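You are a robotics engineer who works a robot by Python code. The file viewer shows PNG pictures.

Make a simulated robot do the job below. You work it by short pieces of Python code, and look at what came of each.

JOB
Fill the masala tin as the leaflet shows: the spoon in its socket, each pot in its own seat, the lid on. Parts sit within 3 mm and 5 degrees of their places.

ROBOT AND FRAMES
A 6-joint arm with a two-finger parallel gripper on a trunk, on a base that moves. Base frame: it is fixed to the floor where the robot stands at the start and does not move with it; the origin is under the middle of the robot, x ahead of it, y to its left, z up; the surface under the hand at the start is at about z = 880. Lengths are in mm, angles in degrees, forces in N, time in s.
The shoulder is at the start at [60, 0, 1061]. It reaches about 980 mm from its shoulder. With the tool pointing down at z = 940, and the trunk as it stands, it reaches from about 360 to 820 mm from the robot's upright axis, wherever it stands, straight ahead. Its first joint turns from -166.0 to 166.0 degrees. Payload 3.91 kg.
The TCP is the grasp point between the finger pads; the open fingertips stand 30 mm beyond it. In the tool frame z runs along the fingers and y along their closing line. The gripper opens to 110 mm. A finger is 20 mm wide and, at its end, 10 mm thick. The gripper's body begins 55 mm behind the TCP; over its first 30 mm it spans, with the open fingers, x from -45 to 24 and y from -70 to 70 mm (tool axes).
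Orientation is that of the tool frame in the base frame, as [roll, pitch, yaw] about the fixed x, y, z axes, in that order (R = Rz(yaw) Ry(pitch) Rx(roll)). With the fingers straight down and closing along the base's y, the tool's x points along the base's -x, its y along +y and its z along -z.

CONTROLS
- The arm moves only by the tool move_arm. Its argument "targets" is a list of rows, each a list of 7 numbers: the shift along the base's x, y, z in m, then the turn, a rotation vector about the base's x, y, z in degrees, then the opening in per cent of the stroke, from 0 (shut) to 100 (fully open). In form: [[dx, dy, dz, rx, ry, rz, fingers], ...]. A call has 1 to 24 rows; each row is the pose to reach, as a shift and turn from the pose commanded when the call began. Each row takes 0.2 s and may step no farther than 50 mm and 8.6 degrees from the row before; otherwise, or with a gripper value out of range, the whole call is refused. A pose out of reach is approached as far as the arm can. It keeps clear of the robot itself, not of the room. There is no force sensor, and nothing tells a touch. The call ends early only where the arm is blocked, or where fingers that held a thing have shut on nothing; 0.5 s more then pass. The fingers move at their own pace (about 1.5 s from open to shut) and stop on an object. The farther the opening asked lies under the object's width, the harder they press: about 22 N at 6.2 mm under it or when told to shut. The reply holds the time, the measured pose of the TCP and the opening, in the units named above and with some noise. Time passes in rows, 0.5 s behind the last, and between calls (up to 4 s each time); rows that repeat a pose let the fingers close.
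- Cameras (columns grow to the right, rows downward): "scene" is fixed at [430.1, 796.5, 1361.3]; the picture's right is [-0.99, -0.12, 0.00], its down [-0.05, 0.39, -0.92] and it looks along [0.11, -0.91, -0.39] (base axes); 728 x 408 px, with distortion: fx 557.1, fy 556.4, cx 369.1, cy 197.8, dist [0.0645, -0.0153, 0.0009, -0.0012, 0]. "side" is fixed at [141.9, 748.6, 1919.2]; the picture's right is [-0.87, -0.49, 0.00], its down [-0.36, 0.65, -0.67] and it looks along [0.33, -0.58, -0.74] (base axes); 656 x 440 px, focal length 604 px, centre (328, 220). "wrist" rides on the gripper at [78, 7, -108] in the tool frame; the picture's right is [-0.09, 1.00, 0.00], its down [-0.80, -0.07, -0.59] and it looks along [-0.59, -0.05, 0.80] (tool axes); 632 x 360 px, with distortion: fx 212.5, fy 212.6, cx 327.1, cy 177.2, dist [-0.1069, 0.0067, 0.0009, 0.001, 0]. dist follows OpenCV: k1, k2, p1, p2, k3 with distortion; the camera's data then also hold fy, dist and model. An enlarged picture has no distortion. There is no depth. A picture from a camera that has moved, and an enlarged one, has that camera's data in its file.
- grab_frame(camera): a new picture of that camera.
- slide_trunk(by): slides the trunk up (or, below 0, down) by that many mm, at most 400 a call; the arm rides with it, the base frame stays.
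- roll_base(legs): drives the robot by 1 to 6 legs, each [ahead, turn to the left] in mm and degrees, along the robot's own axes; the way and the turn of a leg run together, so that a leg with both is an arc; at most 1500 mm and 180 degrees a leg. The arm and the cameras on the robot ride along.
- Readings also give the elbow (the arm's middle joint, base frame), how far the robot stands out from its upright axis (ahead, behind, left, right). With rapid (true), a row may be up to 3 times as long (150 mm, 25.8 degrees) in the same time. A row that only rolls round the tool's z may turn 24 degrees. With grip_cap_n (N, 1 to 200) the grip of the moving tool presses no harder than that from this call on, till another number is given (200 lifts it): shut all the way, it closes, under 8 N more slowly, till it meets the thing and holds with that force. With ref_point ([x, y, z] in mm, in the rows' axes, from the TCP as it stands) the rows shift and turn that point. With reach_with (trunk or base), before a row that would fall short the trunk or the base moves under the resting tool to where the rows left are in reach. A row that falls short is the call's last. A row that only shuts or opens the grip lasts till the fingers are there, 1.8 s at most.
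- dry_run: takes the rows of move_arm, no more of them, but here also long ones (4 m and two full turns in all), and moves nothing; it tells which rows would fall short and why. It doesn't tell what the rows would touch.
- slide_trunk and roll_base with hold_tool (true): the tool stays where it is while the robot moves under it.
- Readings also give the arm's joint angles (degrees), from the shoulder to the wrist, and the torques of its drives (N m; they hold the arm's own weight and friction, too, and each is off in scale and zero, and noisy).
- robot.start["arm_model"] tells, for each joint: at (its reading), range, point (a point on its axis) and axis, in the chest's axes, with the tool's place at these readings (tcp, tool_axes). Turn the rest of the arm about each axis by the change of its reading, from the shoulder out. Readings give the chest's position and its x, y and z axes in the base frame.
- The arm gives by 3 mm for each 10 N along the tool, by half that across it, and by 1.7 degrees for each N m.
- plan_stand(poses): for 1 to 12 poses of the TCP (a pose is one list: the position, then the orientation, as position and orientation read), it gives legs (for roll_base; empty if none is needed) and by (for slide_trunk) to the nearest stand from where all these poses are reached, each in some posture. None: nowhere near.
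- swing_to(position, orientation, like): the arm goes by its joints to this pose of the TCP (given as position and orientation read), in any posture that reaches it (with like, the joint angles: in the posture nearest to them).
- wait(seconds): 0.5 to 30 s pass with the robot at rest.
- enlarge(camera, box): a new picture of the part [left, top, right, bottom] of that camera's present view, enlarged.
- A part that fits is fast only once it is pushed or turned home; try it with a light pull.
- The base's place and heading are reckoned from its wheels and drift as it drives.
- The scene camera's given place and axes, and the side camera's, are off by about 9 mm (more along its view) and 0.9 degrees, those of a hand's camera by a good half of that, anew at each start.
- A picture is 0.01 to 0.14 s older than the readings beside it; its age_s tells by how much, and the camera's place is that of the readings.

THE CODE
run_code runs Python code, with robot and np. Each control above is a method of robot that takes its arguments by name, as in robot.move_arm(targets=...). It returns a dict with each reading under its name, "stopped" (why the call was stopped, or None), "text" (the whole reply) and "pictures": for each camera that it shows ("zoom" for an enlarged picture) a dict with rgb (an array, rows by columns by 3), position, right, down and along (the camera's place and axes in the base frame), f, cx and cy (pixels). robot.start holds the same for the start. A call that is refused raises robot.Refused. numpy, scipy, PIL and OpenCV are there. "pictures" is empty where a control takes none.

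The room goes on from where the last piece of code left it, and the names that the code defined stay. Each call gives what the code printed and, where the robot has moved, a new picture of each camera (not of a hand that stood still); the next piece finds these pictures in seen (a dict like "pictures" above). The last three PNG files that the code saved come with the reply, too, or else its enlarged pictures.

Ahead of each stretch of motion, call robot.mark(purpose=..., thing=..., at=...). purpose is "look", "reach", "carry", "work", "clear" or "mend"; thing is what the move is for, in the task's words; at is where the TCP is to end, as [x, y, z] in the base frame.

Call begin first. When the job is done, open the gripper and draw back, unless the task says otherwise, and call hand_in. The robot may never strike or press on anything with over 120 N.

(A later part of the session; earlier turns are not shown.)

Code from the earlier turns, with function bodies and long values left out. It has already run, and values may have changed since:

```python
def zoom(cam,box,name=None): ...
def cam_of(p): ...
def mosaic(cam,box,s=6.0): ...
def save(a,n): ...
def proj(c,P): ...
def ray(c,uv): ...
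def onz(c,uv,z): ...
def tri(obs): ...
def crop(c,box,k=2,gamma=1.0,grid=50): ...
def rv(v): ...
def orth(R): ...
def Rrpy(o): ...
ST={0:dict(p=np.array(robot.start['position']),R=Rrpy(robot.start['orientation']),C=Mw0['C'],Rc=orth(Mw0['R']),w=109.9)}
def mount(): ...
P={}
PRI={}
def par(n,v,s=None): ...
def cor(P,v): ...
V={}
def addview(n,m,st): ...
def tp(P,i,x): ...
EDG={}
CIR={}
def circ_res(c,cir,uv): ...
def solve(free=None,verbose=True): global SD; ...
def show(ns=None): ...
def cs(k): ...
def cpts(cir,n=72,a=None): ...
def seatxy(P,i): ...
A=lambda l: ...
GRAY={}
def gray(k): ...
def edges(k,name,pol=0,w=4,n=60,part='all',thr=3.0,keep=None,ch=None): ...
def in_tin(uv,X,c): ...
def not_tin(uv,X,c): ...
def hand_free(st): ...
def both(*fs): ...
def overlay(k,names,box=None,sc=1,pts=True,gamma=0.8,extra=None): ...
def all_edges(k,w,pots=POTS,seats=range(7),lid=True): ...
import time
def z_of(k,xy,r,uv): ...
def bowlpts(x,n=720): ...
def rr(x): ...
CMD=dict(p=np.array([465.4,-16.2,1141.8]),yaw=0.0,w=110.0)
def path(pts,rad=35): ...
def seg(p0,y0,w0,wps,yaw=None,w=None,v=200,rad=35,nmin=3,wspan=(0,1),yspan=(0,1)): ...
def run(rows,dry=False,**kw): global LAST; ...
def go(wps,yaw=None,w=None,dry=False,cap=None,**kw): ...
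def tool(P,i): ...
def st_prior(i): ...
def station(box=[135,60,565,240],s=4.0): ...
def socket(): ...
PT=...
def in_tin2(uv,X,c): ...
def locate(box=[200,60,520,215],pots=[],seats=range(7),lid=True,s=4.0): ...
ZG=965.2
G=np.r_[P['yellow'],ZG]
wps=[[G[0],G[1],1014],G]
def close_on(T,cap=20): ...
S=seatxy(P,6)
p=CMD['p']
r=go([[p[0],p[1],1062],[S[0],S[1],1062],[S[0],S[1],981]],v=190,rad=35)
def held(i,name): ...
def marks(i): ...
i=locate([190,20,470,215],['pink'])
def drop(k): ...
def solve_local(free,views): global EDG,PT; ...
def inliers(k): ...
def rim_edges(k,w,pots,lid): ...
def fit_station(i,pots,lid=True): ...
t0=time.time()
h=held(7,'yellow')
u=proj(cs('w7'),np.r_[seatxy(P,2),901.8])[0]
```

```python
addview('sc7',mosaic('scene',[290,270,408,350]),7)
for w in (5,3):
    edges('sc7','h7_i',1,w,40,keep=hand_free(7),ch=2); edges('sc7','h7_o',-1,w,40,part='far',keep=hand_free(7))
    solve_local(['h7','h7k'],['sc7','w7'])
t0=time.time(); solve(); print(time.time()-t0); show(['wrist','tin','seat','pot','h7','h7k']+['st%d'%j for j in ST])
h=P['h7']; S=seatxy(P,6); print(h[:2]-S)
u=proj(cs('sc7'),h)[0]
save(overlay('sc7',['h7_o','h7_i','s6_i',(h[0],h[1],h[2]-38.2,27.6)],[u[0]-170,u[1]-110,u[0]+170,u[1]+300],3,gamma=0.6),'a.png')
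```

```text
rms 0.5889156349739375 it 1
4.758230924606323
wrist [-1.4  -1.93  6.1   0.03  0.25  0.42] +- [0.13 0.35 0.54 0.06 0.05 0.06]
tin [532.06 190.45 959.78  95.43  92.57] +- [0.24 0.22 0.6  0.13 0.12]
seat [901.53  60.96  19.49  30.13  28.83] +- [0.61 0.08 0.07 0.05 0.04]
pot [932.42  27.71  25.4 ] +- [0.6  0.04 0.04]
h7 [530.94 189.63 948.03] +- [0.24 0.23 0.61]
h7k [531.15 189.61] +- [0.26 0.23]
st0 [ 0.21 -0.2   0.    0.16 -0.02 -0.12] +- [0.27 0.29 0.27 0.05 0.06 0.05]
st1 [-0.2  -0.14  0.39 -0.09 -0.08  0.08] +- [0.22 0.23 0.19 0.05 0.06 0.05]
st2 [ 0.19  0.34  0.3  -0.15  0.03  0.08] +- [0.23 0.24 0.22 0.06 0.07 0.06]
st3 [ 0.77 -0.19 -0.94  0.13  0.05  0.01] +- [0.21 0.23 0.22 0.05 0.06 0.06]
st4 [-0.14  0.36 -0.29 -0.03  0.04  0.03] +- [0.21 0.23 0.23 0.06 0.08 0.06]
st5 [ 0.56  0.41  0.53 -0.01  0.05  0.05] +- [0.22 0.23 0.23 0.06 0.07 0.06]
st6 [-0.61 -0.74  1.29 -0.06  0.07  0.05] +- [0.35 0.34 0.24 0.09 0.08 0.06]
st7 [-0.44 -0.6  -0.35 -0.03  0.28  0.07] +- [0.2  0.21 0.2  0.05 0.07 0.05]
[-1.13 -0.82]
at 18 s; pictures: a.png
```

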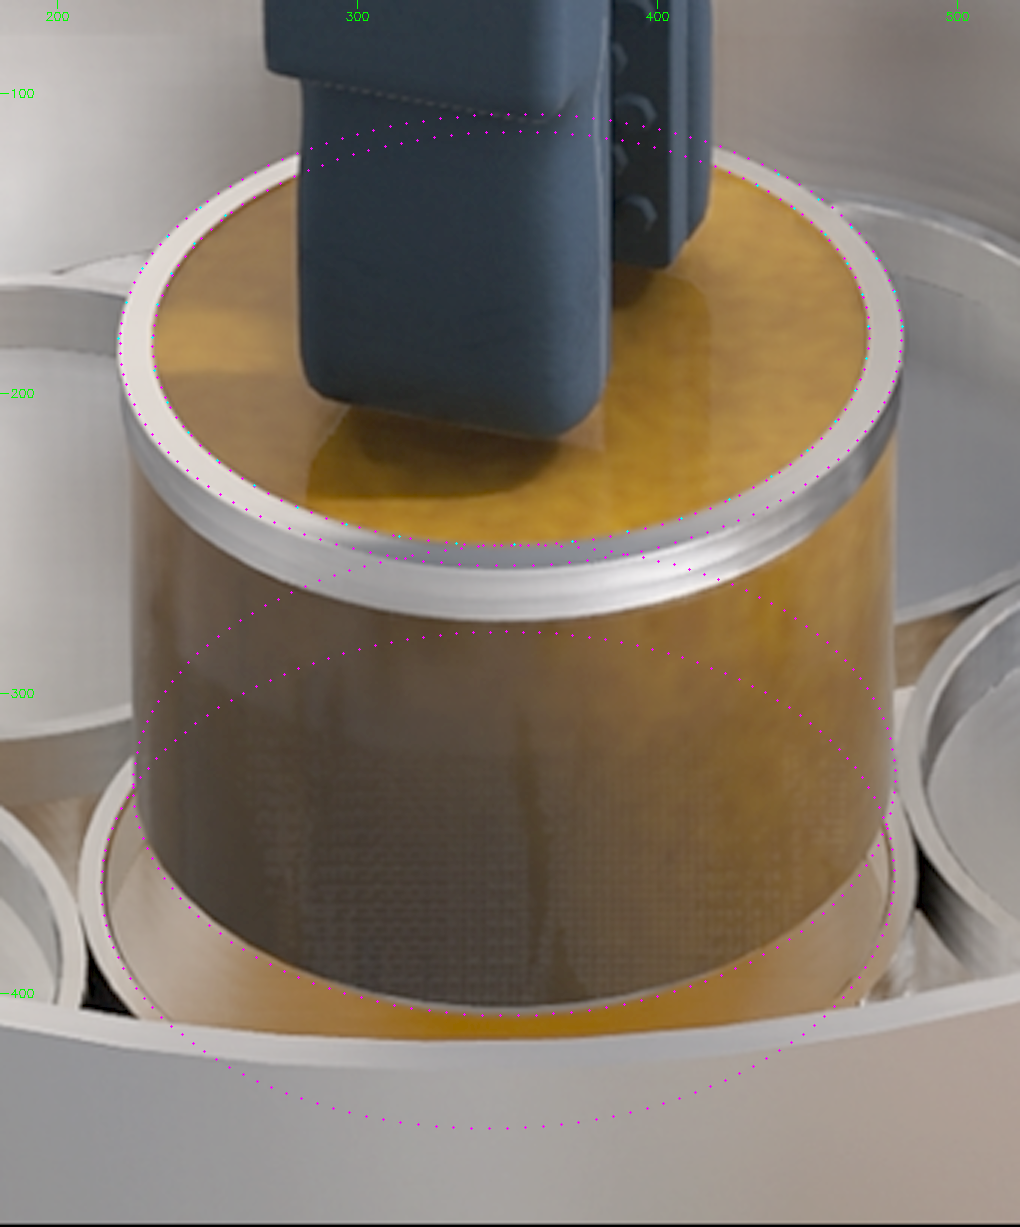

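```python
ZS=P['pot'][0]+3.1
def lower(h,S,name):
    T=CMD['p']+np.r_[(S-h[:2])*0.8,ZS-h[2]-0.6]
    robot.mark(purpose='carry',thing=name+' pot',at=T.tolist())
    z0=CMD['p'][2]
    return run([(np.r_[T[:2],z0+(T[2]-z0)*u],CMD['yaw'],0) for u in (0.2,0.55,0.85,1.0)])
def locate(pots,box=[95,0,520,235],lid=True):
    i=station(box,4.0); fit_station(i,pots,lid); return i
r=lower(h,S,'yellow')
i=locate(['pink']); h=held(i,'yellow'); print(h-np.r_[S,ZS])
z=zoom('scene',[285,275,425,355],'b.png')
```

```text
4 rows; t 19.3 stopped None cmd [532.72 190.77 967.89] -10.6 pos [533.7, 189.6, 968.5] [179.9, 0.0, 169.4] w 11.5 tq [0.76, -24.79, -0.84, -7.47, -0.38, 0.2, 0.01]
st 8 [ 0.31 -0.16  1.24  0.08  0.17  0.07] +- [0.04 0.03 0.04 0.02 0.05 0.01] inl 169 214
held [532.56 190.82 936.63] +- [0.1  0.05 0.25] knob [532.72 190.75] in tool [ -0.47   0.21 -32.5 ]
[0.49 0.37 1.11]
at 19 s; pictures: scene, wrist, side, b.png
```

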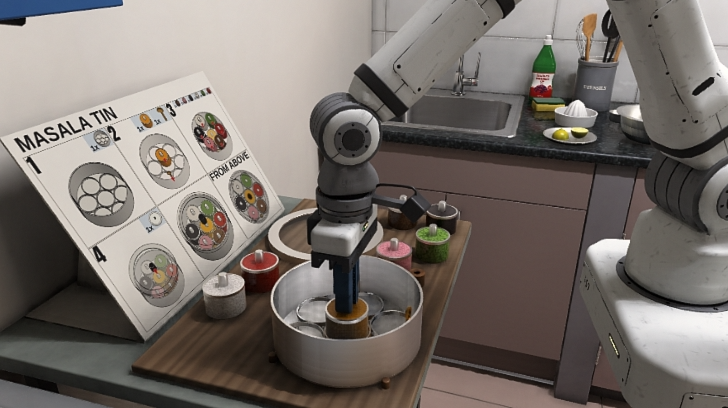

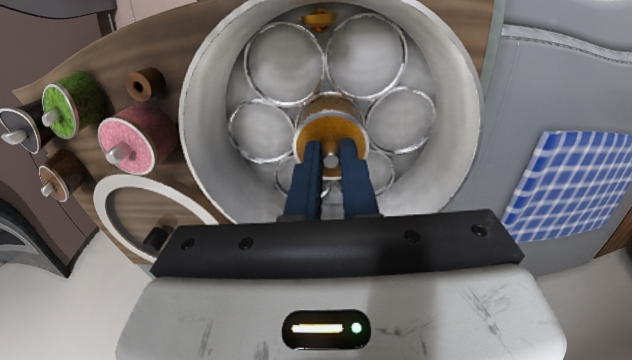

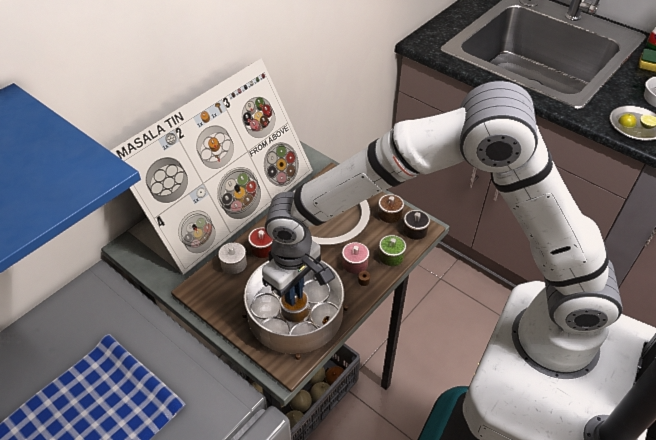

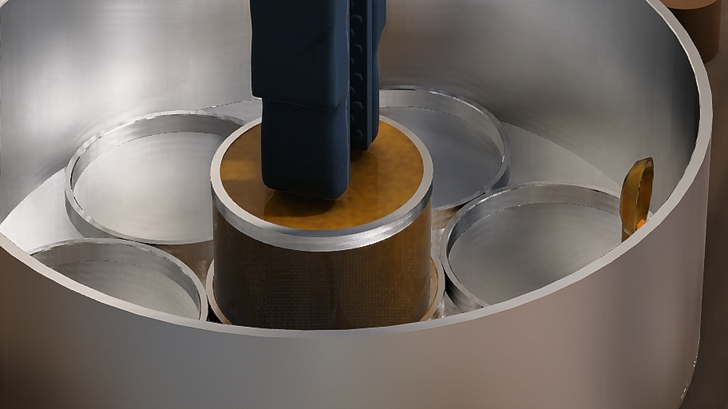

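```python
ZS=936.55
SEAT=dict(yellow=6,brown=3,red=4,green=5,white=0,black=1,pink=2)
left=['brown','pink','black','white','green','red']
def release(name):
    robot.mark(purpose='clear',thing=name+' pot',at=CMD['p'].tolist())
    run([(CMD['p'],CMD['yaw'],26)])
def pick(name):
    G=np.r_[P[name],965.0]; p=CMD['p']
    robot.mark(purpose='reach',thing=name+' pot',at=G.tolist())
    rows=seg(p,CMD['yaw'],CMD['w'],[[p[0],p[1],1022],[G[0],G[1],1022],G],v=215,rad=30)
    rows.append((G,CMD['yaw'],0))
    r=run(rows,grip_cap_n=20); assert r['stopped'] is None and 9<r['width']<15
    left.remove(name)
def carry(name):
    S=seatxy(P,SEAT[name]); p=CMD['p']
    robot.mark(purpose='carry',thing=name+' pot',at=[*S.tolist(),969.0])
    r=go([[p[0],p[1],1068],[S[0],S[1],1068],[S[0],S[1],981]],v=200,rad=32)
    assert r['stopped'] is None
    i=locate([n for n in left if n in('pink','red','white')]); h=held(i,name); print('seat',S,'err',h[:2]-S)
    u=proj(cs('w%d'%i),h)[0]
    save(overlay('w%d'%i,marks(i),[u[0]-650,u[1]-550,u[0]+650,u[1]+300],1),'a.png'); zoom('scene',[265,250,430,355],'b.png')
    return h,S
release('yellow'); pick('brown'); h,S=carry('brown')
```

```text
1 rows; t 20.1 stopped None cmd [532.72 190.77 967.89] -10.6 pos [531.9, 190.1, 966.5] [179.9, 0.0, 169.4] w 26.0 tq [-0.26, -27.77, -0.9, -9.2, -0.02, -0.17, 0.01]
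16 rows; t 24.2 stopped None cmd [ 481.13 -143.3   965.  ] -10.6 pos [482.2, -142.6, 965.5] [179.9, 0.0, 169.4] w 12.0 tq [0.16, -23.16, -0.84, -8.73, -0.04, -0.03, -0.09]
18 rows; t 28.3 stopped None cmd [474.59 170.11 981.  ] -10.6 pos [475.4, 168.2, 981.5] [179.9, 0.0, 169.4] w 12.0 tq [0.11, -22.59, -0.78, -9.33, -0.08, -0.17, -0.03]
st 9 [-0.4  -0.39  0.43  0.11  0.1   0.09] +- [0.04 0.05 0.07 0.02 0.07 0.02] inl 146 187
held [473.44 170.02 948.65] +- [0.11 0.06 0.26] knob [473.57 169.94] in tool [ -0.76   0.3  -32.78]
seat [474.59 170.11] err [-1.15 -0.09]
at 28 s; pictures: scene, wrist, side, a.png, b.png
```

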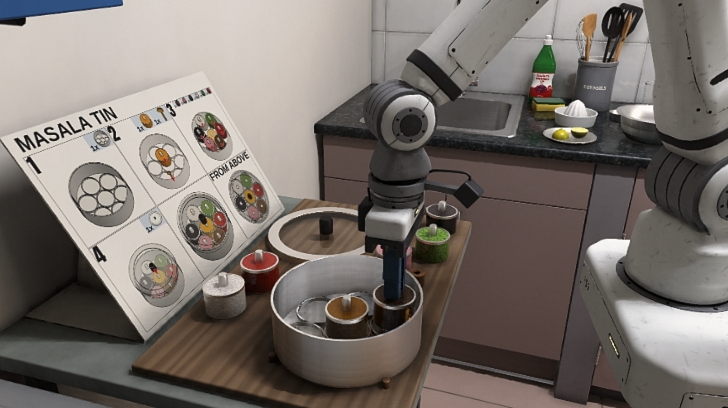

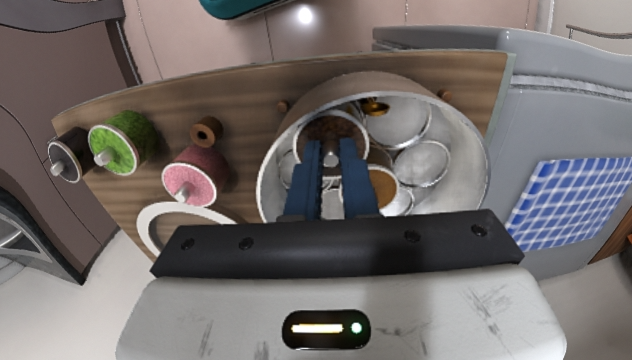

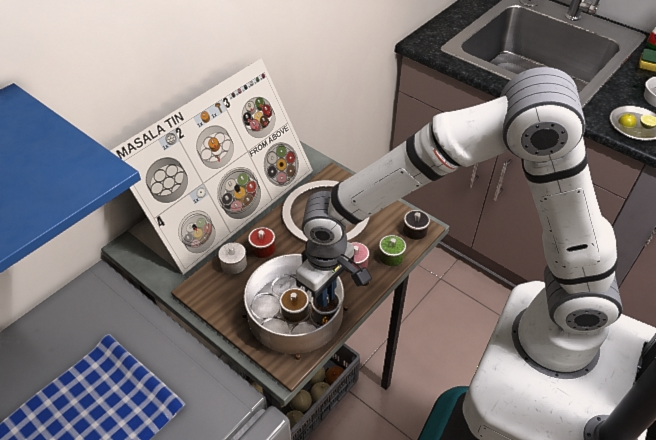

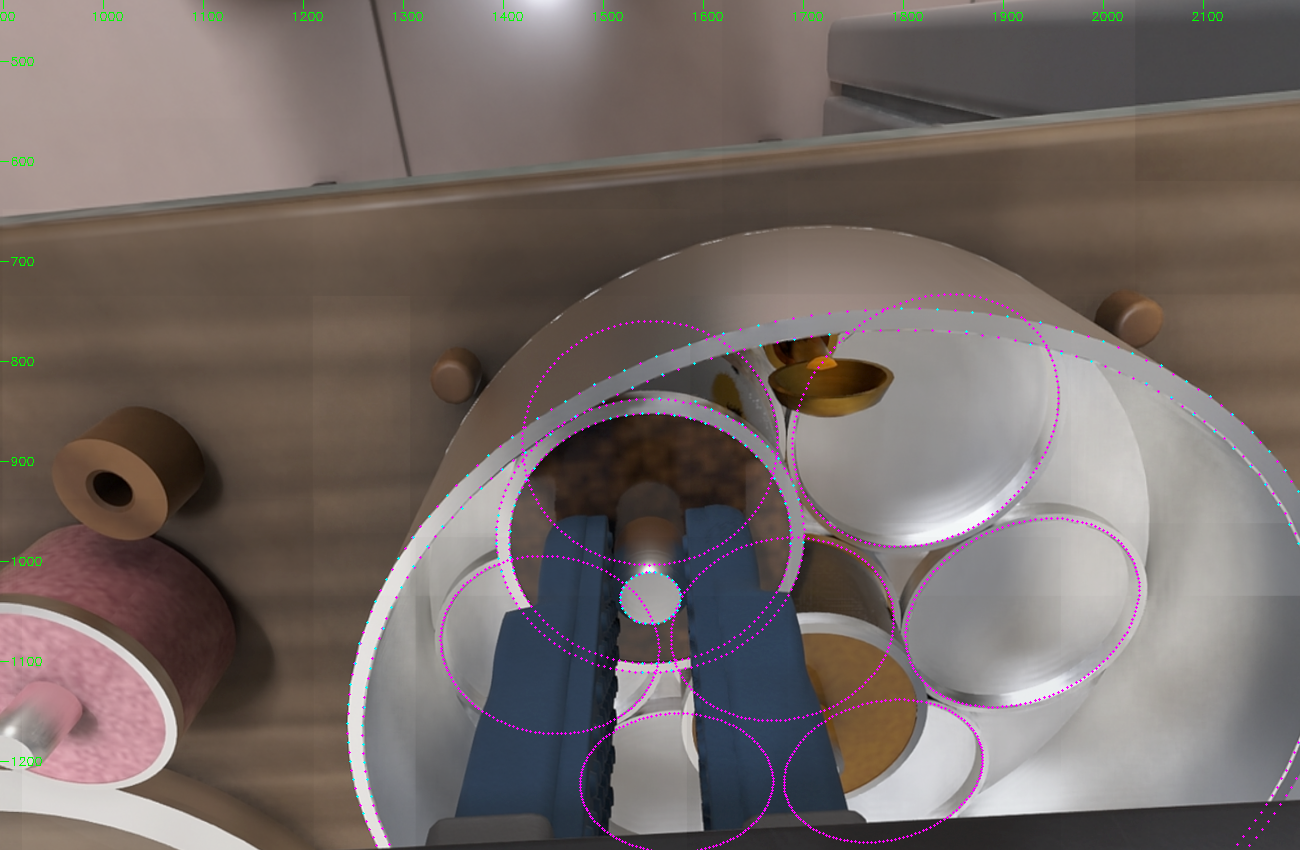

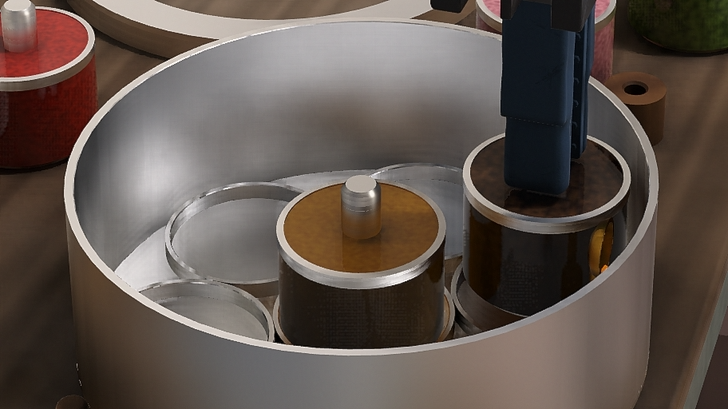

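```python
def seat(h,S,name):
    r=lower(h,S,name)
    i=locate([n for n in left if n in('pink','red','white')]); h=held(i,name); e=h-np.r_[S,ZS]; print('SEATED?',name,e)
    assert abs(e[2])<1.3 and np.hypot(*e[:2])<1.6
    release(name)
seat(h,S,'brown'); pick('pink'); h,S=carry('pink')
```

```text
4 rows; t 29.4 stopped None cmd [475.52 170.18 968.3 ] -10.6 pos [476.6, 170.5, 969.4] [-180.0, 0.0, 169.4] w 12.0 tq [0.2, -22.68, -0.92, -9.25, -0.14, -0.08, -0.02]
st 10 [-0.07  0.19  1.17  0.09  0.08  0.08] +- [0.03 0.05 0.06 0.02 0.08 0.03] inl 122 165
held [474.69 170.66 936.72] +- [0.12 0.06 0.27] knob [474.81 170.58] in tool [ -0.76   0.29 -32.75]
SEATED? brown [0.1  0.55 0.17]
1 rows; t 30.1 stopped None cmd [475.52 170.18 968.3 ] -10.6 pos [477.2, 170.2, 968.5] [-180.0, -0.1, 169.4] w 26.0 tq [0.04, -23.45, -0.83, -8.8, 0.0, -0.06, -0.11]
10 rows; t 33.0 stopped None cmd [484.78  23.15 965.  ] -10.6 pos [483.9, 24.0, 963.9] [-180.0, -0.1, 169.4] w 11.9 tq [0.24, -21.77, -0.73, -7.83, 0.01, 0.0, -0.14]
14 rows; t 36.2 stopped None cmd [485.71 230.05 981.  ] -10.6 pos [487.8, 229.6, 980.5] [-180.0, -0.1, 169.4] w 11.9 tq [0.81, -26.55, -0.77, -9.49, -0.08, -0.05, -0.13]
st 11 [ 1.25 -0.02 -0.92  0.05  0.21  0.09] +- [0.04 0.05 0.1  0.03 0.11 0.03] inl 115 148
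held [486.83 230.14 947.32] +- [0.1  0.06 0.26] knob [486.97 230.11] in tool [ -0.14   0.11 -32.76]
seat [485.71 230.05] err [1.11 0.09]
at 36 s; pictures: scene, wrist, side, a.png, b.png
```

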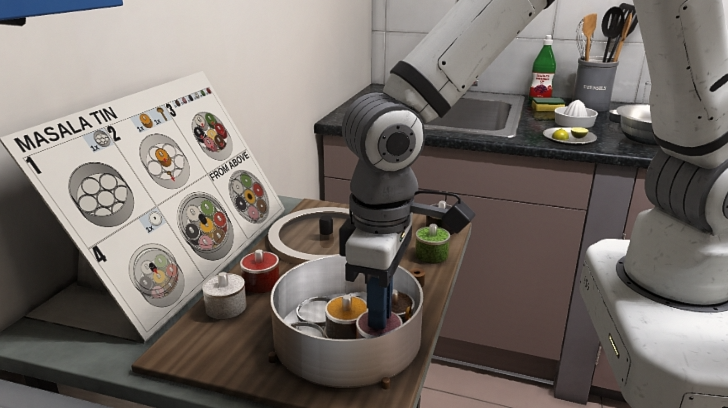

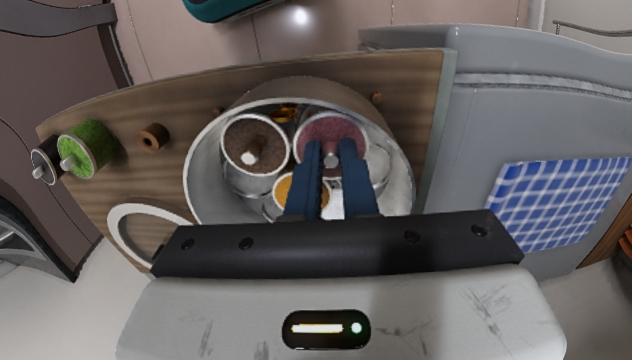

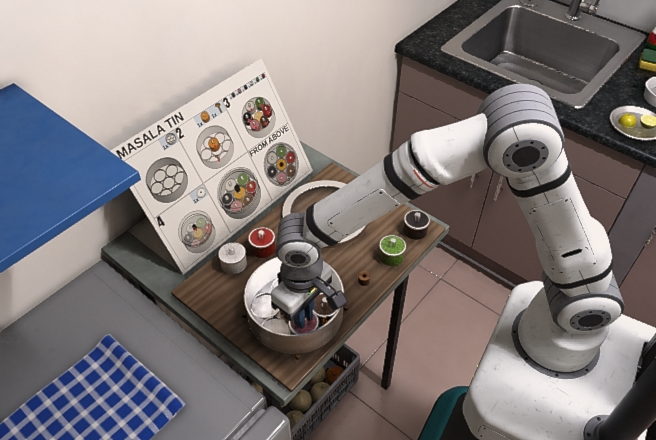

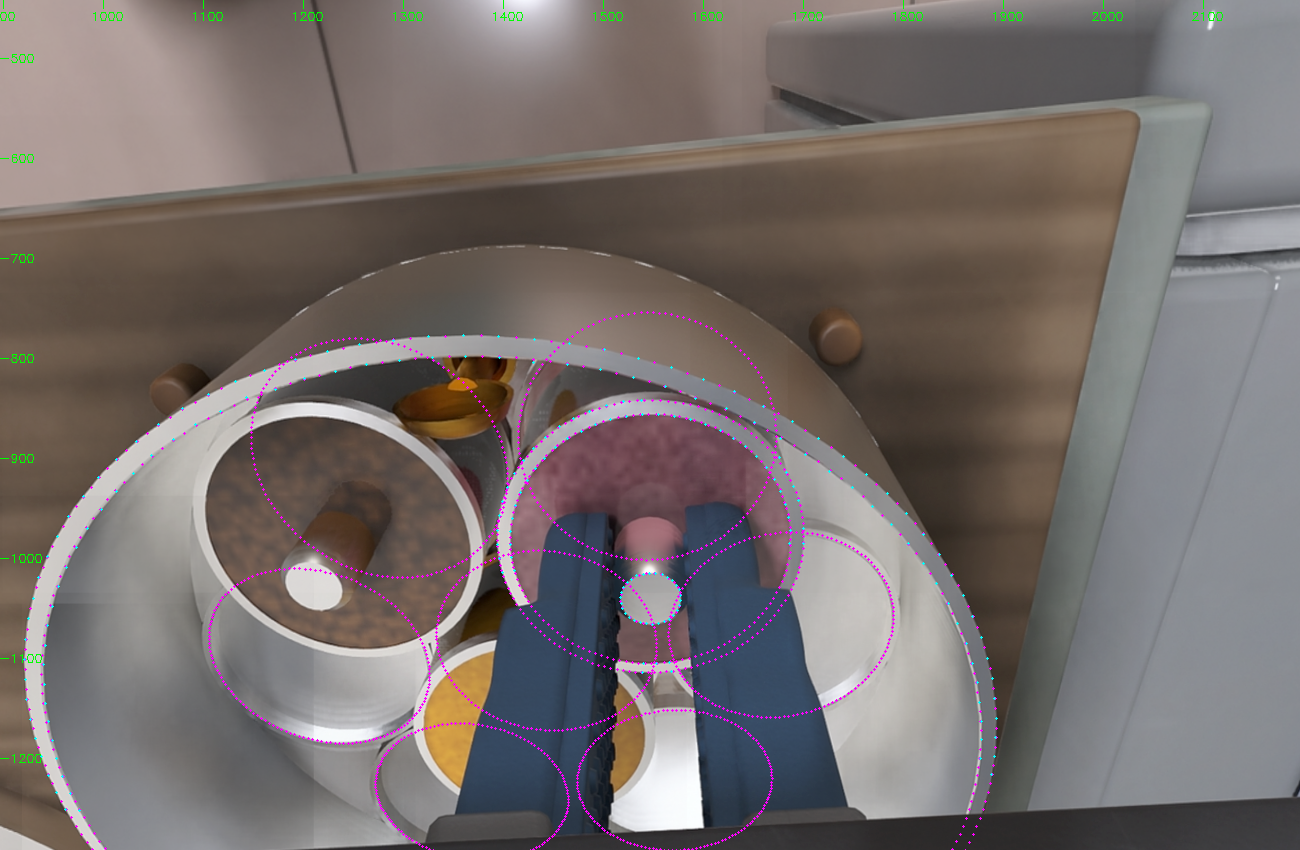

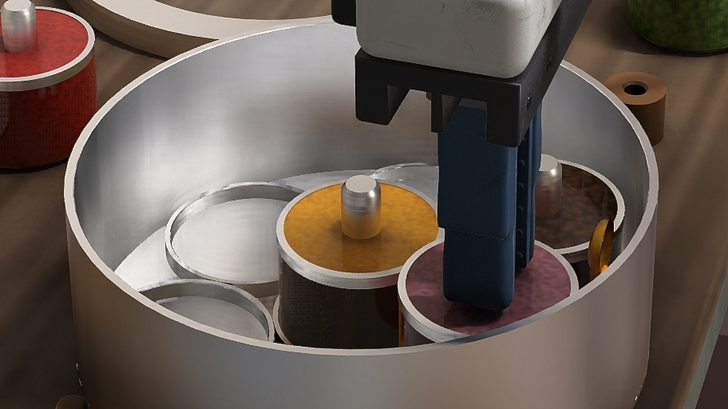

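```python
seat(h,S,'pink'); pick('black'); h,S=carry('black')
```

```text
4 rows; t 37.3 stopped None cmd [484.82 229.98 969.63] -10.6 pos [487.3, 230.0, 969.3] [-180.0, -0.1, 169.4] w 11.9 tq [0.54, -26.35, -0.92, -9.37, -0.07, -0.15, -0.16]
st 12 [1.12 0.66 0.17 0.07 0.19 0.1 ] +- [0.04 0.05 0.11 0.04 0.11 0.03] inl 101 136
held [485.86 230.74 936.98] +- [0.13 0.08 0.27] knob [485.99 230.71] in tool [ -0.09   0.1  -32.82]
SEATED? pink [0.14 0.69 0.43]
1 rows; t 38.1 stopped None cmd [484.82 229.98 969.63] -10.6 pos [487.0, 229.9, 969.8] [-180.0, -0.1, 169.4] w 25.7 tq [0.32, -25.43, -0.71, -9.26, 0.01, -0.04, -0.11]
17 rows; t 42.4 stopped None cmd [ 410.85 -126.87  965.  ] -10.6 pos [411.1, -126.1, 964.5] [-180.0, -0.1, 169.4] w 12.1 tq [0.38, -18.07, -0.8, -8.43, -0.1, -0.01, -0.06]
22 rows; t 47.2 stopped None cmd [543.18 250.39 981.  ] -10.6 pos [543.0, 252.4, 981.6] [-180.0, -0.1, 169.4] w 12.1 tq [-0.41, -30.1, -0.8, -10.17, -0.15, 0.01, -0.04]
st 13 [1.01 0.88 0.75 0.02 0.19 0.1 ] +- [0.08 0.05 0.16 0.05 0.07 0.04] inl 99 166
held [543.96 251.39 950.18] +- [0.09 0.05 0.24] knob [544.1  251.33] in tool [ -0.24   0.12 -31.57]
seat [543.18 250.39] err [0.77 1.  ]
at 47 s; pictures: scene, wrist, side, a.png, b.png
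```

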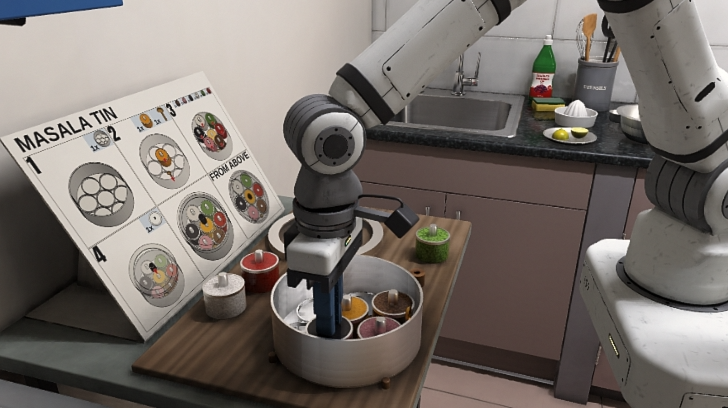

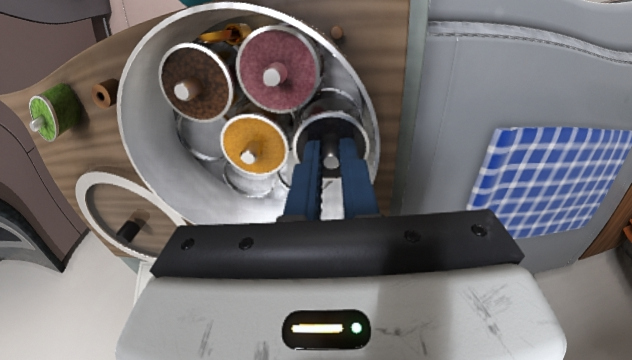

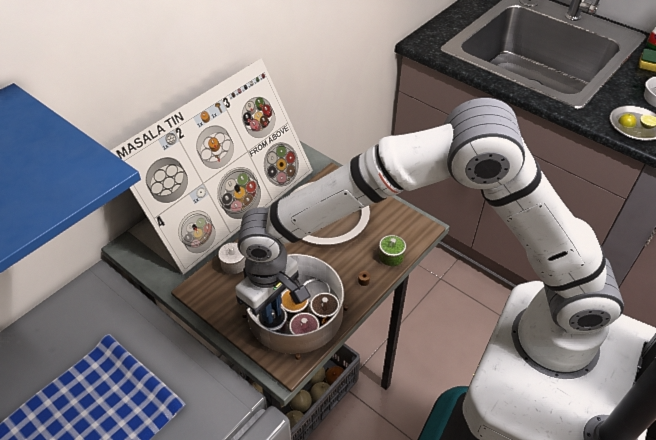

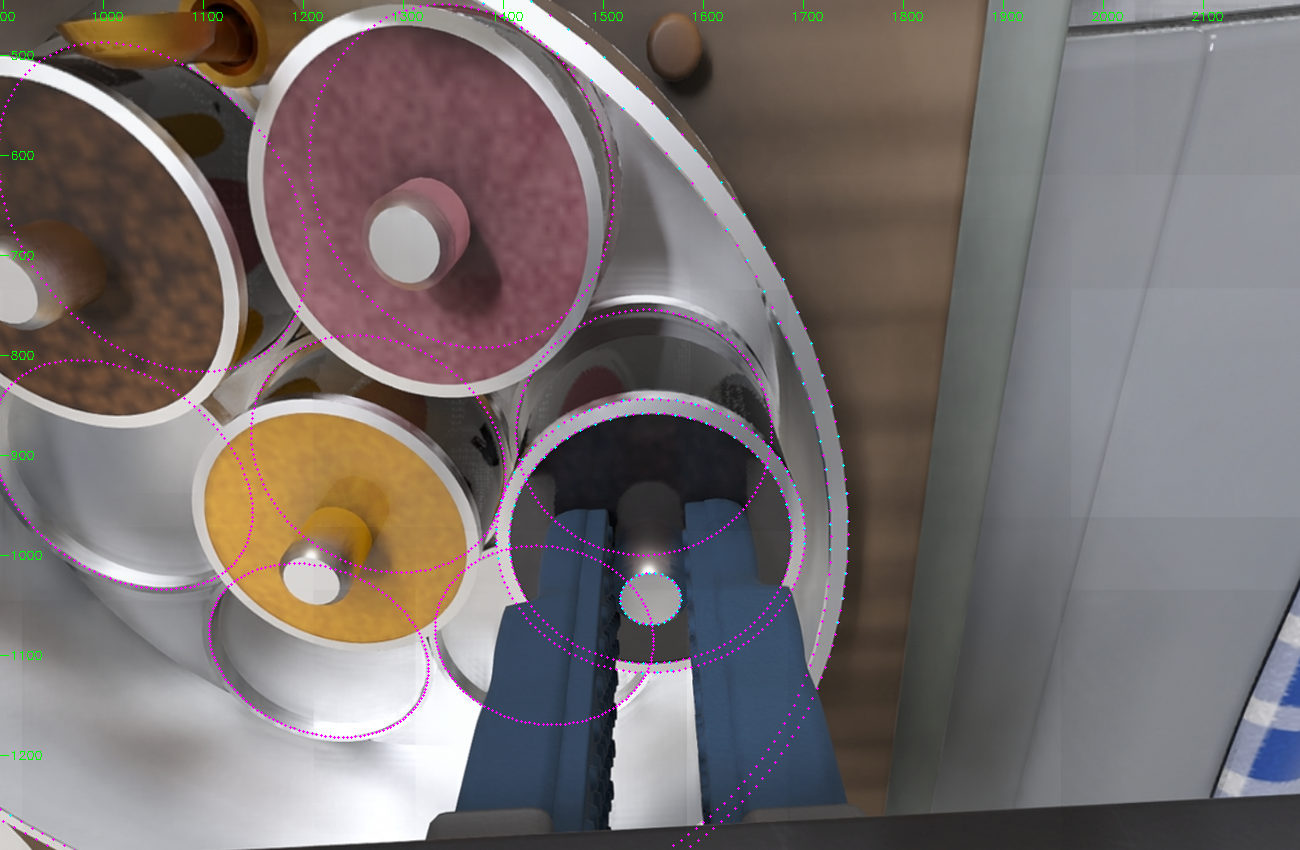

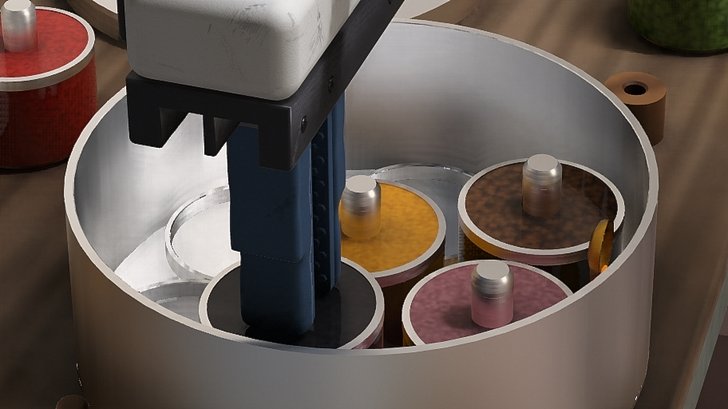

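```python
def lower(h,S,name):
    T=CMD['p']+np.r_[(S-h[:2]),ZS-h[2]-0.7]
    robot.mark(purpose='carry',thing=name+' pot',at=T.tolist())
    z0=CMD['p'][2]
    return run([(np.r_[T[:2],z0+(T[2]-z0)*u],CMD['yaw'],0) for u in (0.2,0.55,0.85,1.0)])
seat(h,S,'black'); pick('white'); h,S=carry('white')
```

```text
4 rows; t 48.3 stopped None cmd [542.41 249.39 966.67] -10.6 pos [543.4, 249.9, 968.9] [-180.0, 0.0, 169.4] w 12.1 tq [0.1, -27.89, -0.6, -8.57, -0.13, -0.03, -0.08]
st 14 [0.44 0.79 1.76 0.09 0.12 0.15] +- [0.08 0.04 0.16 0.05 0.07 0.06] inl 77 150
held [542.64 250.35 936.88] +- [0.1  0.05 0.25] knob [542.76 250.28] in tool [ -0.21   0.17 -31.55]
SEATED? black [-0.54 -0.04  0.33]
1 rows; t 48.8 stopped None cmd [542.41 249.39 966.67] -10.6 pos [542.8, 250.9, 966.4] [-180.0, 0.0, 169.4] w 26.0 tq [0.26, -29.91, -1.0, -9.56, -0.05, -0.14, -0.15]
11 rows; t 51.9 stopped None cmd [709.98 151.94 965.  ] -10.6 pos [710.4, 152.4, 964.4] [-180.0, -0.1, 169.4] w 11.8 tq [0.32, -37.92, -0.87, -10.98, -0.09, 0.01, -0.09]
12 rows; t 54.6 stopped None cmd [589.53 210.79 981.  ] -10.6 pos [589.3, 210.9, 982.4] [-180.0, 0.0, 169.4] w 11.8 tq [0.36, -32.52, -0.52, -10.09, -0.01, -0.08, -0.12]
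st 15 [-0.42  0.08  1.14 -0.01  0.18  0.07] +- [0.17 0.05 0.12 0.04 0.09 0.04] inl 134 182
held [588.98 210.94 950.41] +- [0.1  0.05 0.25] knob [589.14 210.92] in tool [ -0.13   0.07 -31.73]
seat [589.53 210.79] err [-0.55  0.15]
at 55 s; pictures: scene, wrist, side, a.png, b.png
```

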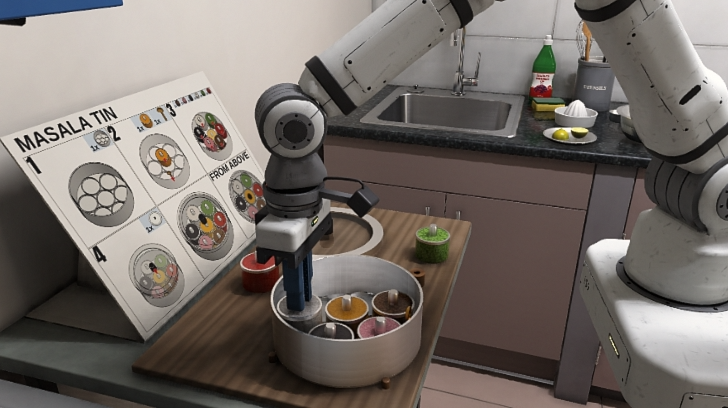

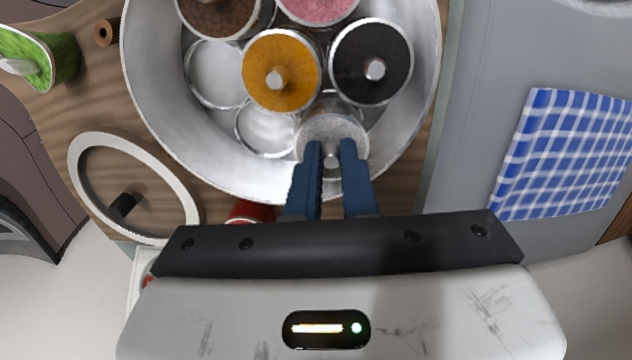

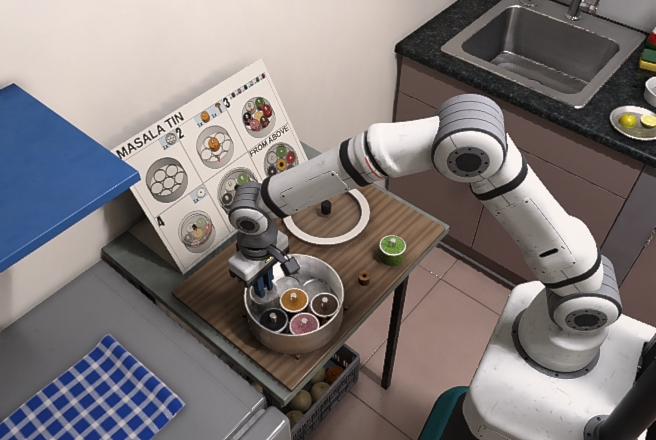

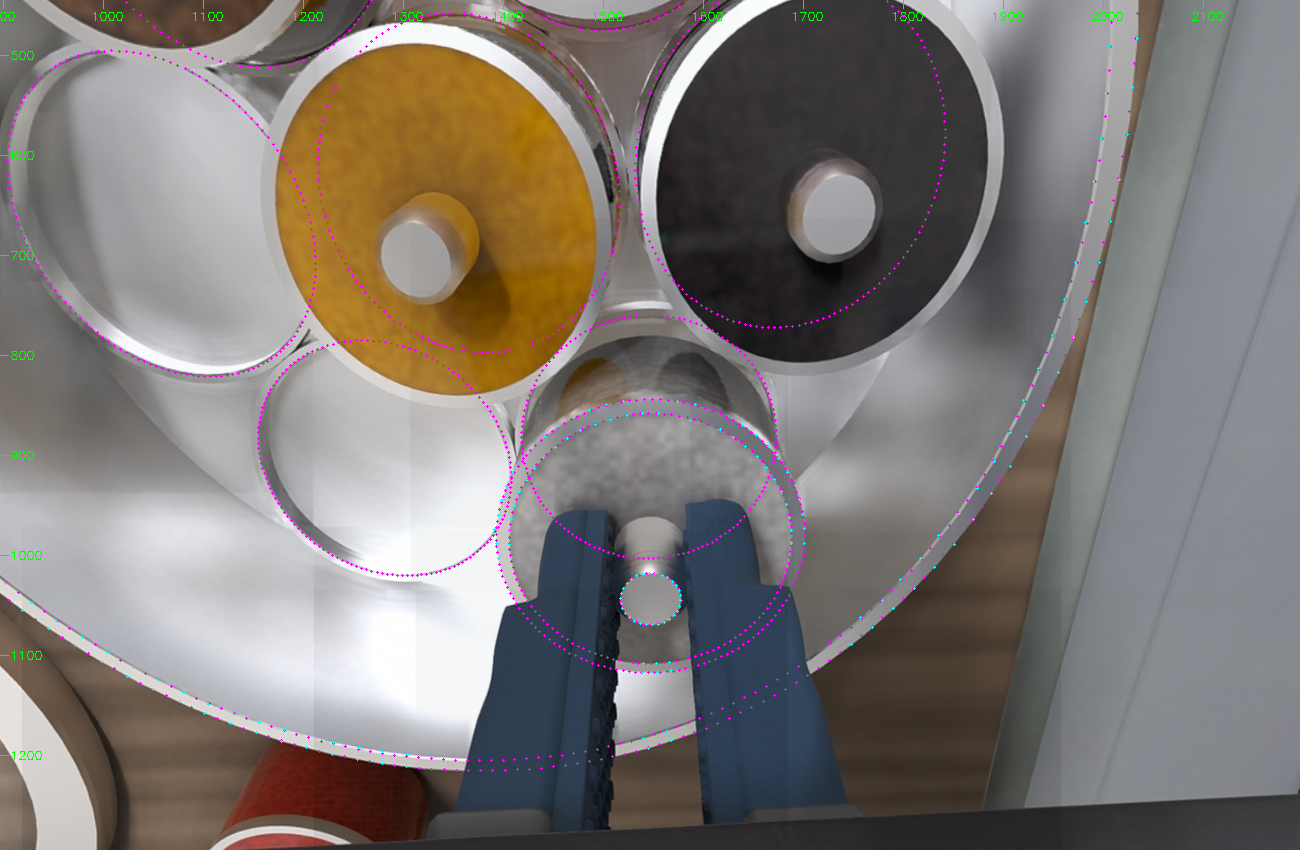

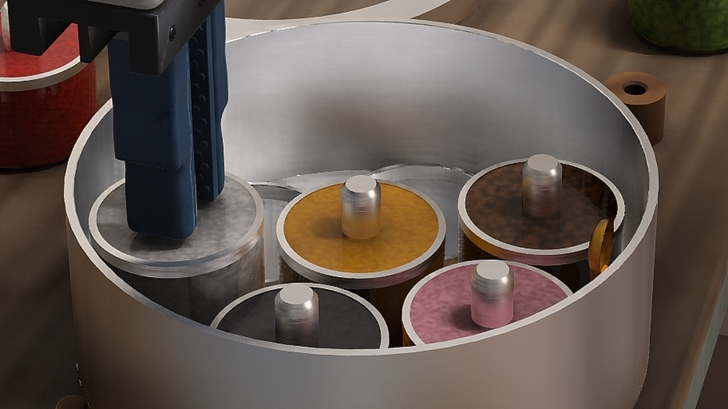

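```python
ZS=936.75
seat(h,S,'white'); pick('green'); h,S=carry('green')
```

```text
4 rows; t 55.7 stopped None cmd [590.08 210.64 966.64] -10.6 pos [590.4, 211.1, 968.0] [-180.0, -0.1, 169.4] w 11.8 tq [0.51, -28.33, -0.53, -8.93, 0.03, -0.32, -0.16]
st 16 [-0.19  0.19  1.77 -0.01  0.15  0.07] +- [0.18 0.06 0.13 0.04 0.09 0.05] inl 121 165
held [589.78 210.87 936.48] +- [0.1  0.05 0.27] knob [590.07 210.84] in tool [ -0.11   0.04 -31.93]
SEATED? white [ 0.25  0.09 -0.27]
1 rows; t 56.5 stopped None cmd [590.08 210.64 966.64] -10.6 pos [590.4, 210.1, 966.4] [-180.0, -0.1, 169.4] w 26.0 tq [0.43, -31.94, -0.78, -9.59, -0.08, -0.08, -0.07]
15 rows; t 60.3 stopped None cmd [425.8  -33.54 965.  ] -10.6 pos [425.3, -33.3, 965.2] [179.9, -0.3, 169.6] w 12.1 tq [0.17, -18.09, -0.62, -8.11, -0.03, -0.05, -0.1]
16 rows; t 63.8 stopped None cmd [578.41 150.85 981.  ] -10.6 pos [577.5, 151.2, 981.0] [-179.9, -0.2, 169.5] w 12.0 tq [0.23, -30.38, -0.91, -10.0, -0.03, -0.09, -0.09]
st 17 [-0.72  0.77 -0.35 -0.09  0.15  0.07] +- [0.11 0.06 0.05 0.02 0.07 0.02] inl 154 174
held [577.82 151.65 947.51] +- [0.09 0.05 0.24] knob [577.92 151.61] in tool [  0.13   0.03 -33.14]
seat [578.41 150.85] err [-0.59  0.8 ]
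at 64 s; pictures: scene, wrist, side, a.png, b.png
```

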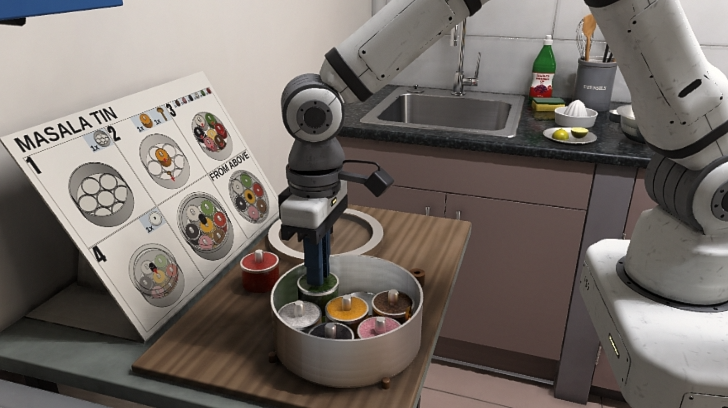

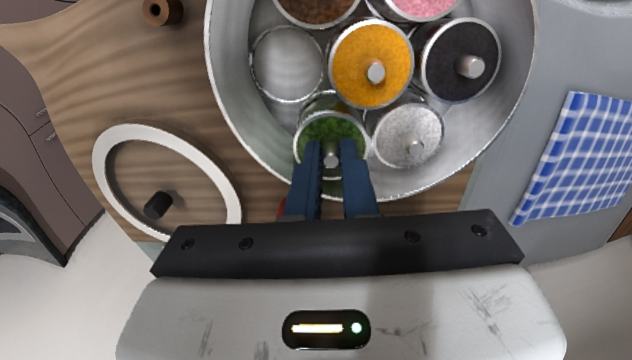

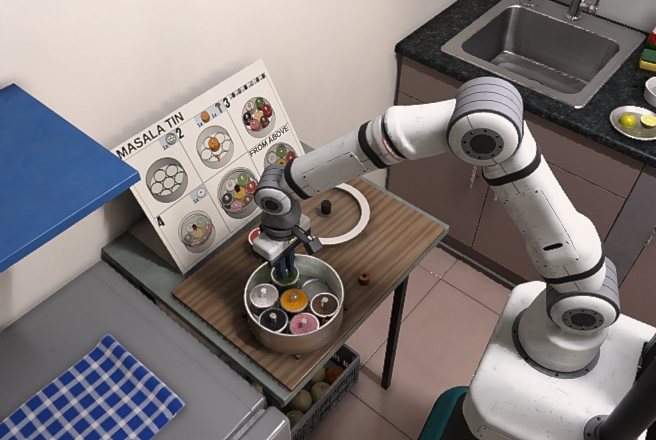

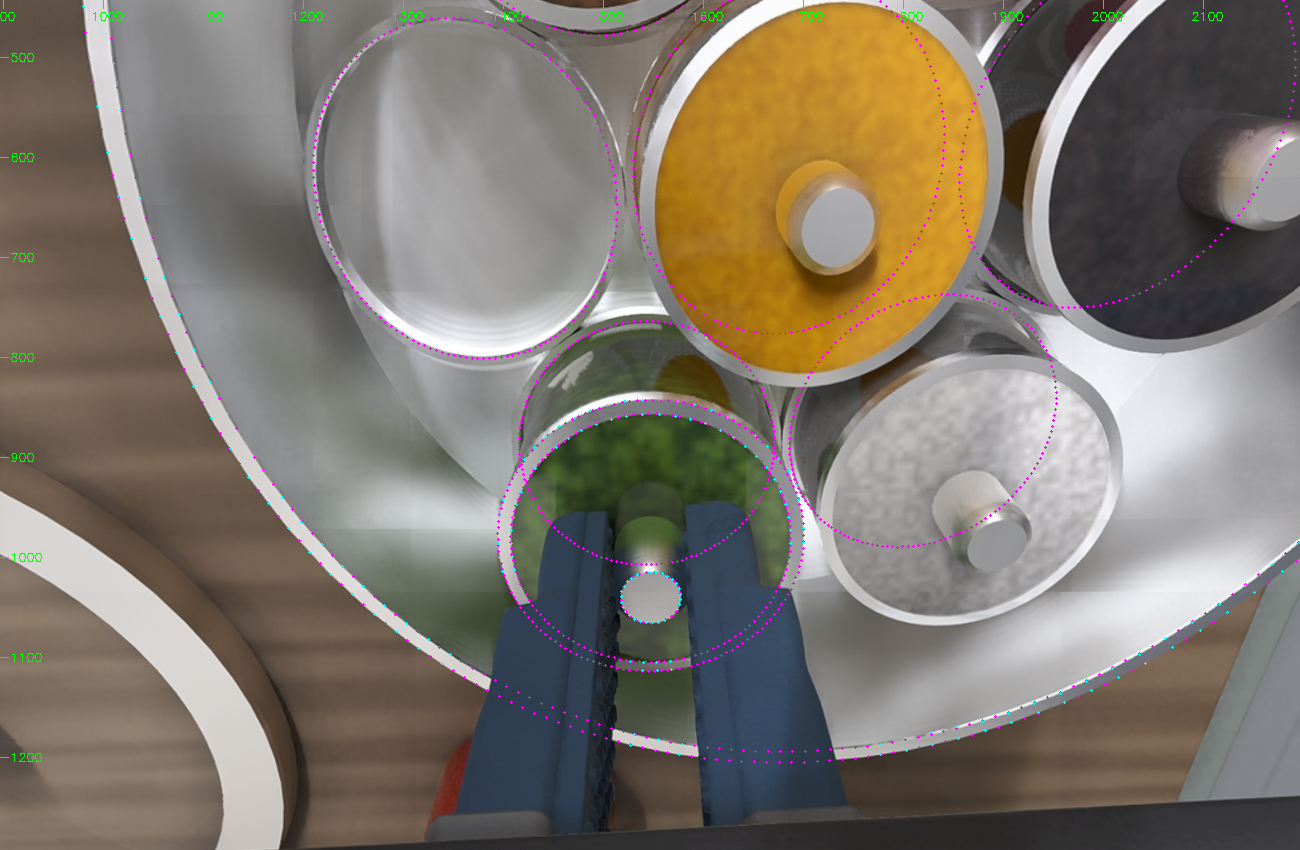

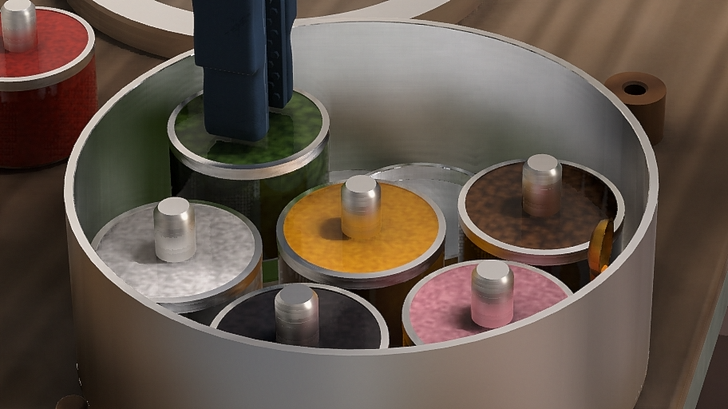

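```python
ZS=936.6
seat(h,S,'green'); pick('red'); h,S=carry('red')
```

```text
4 rows; t 64.8 stopped None cmd [579.   150.05 969.39] -10.6 pos [578.5, 150.6, 970.1] [-179.9, -0.2, 169.5] w 12.0 tq [0.6, -28.39, -0.69, -9.55, -0.08, -0.12, -0.08]
st 18 [-0.45  0.35  0.45 -0.07  0.16  0.07] +- [0.1  0.06 0.05 0.02 0.08 0.02] inl 141 158
held [578.67 150.43 936.72] +- [0.1  0.05 0.26] knob [578.77 150.4 ] in tool [  0.12   0.02 -33.12]
SEATED? green [ 0.26 -0.42  0.12]
1 rows; t 65.4 stopped None cmd [579.   150.05 969.39] -10.6 pos [578.6, 150.6, 969.8] [-179.9, -0.3, 169.5] w 25.6 tq [0.34, -29.41, -0.76, -9.33, -0.12, -0.11, -0.04]
9 rows; t 68.1 stopped None cmd [679.99  85.14 965.  ] -10.6 pos [680.3, 83.9, 964.8] [-179.9, -0.3, 169.5] w 12.3 tq [0.15, -35.36, -0.79, -10.62, -0.03, 0.01, -0.09]
13 rows; t 71.1 stopped None cmd [520.94 130.51 981.  ] -10.6 pos [521.0, 130.4, 982.6] [-179.9, -0.3, 169.5] w 12.3 tq [0.17, -25.59, -0.54, -9.93, -0.08, 0.07, -0.1]
st 19 [ 0.14  0.24  0.71 -0.06  0.23  0.07] +- [0.06 0.05 0.05 0.02 0.06 0.02] inl 114 139
held [520.19 130.94 949.49] +- [0.09 0.05 0.23] knob [520.33 130.91] in tool [ -0.89   0.2  -32.21]
seat [520.94 130.51] err [-0.75  0.43]
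at 71 s; pictures: scene, wrist, side, a.png, b.png
```

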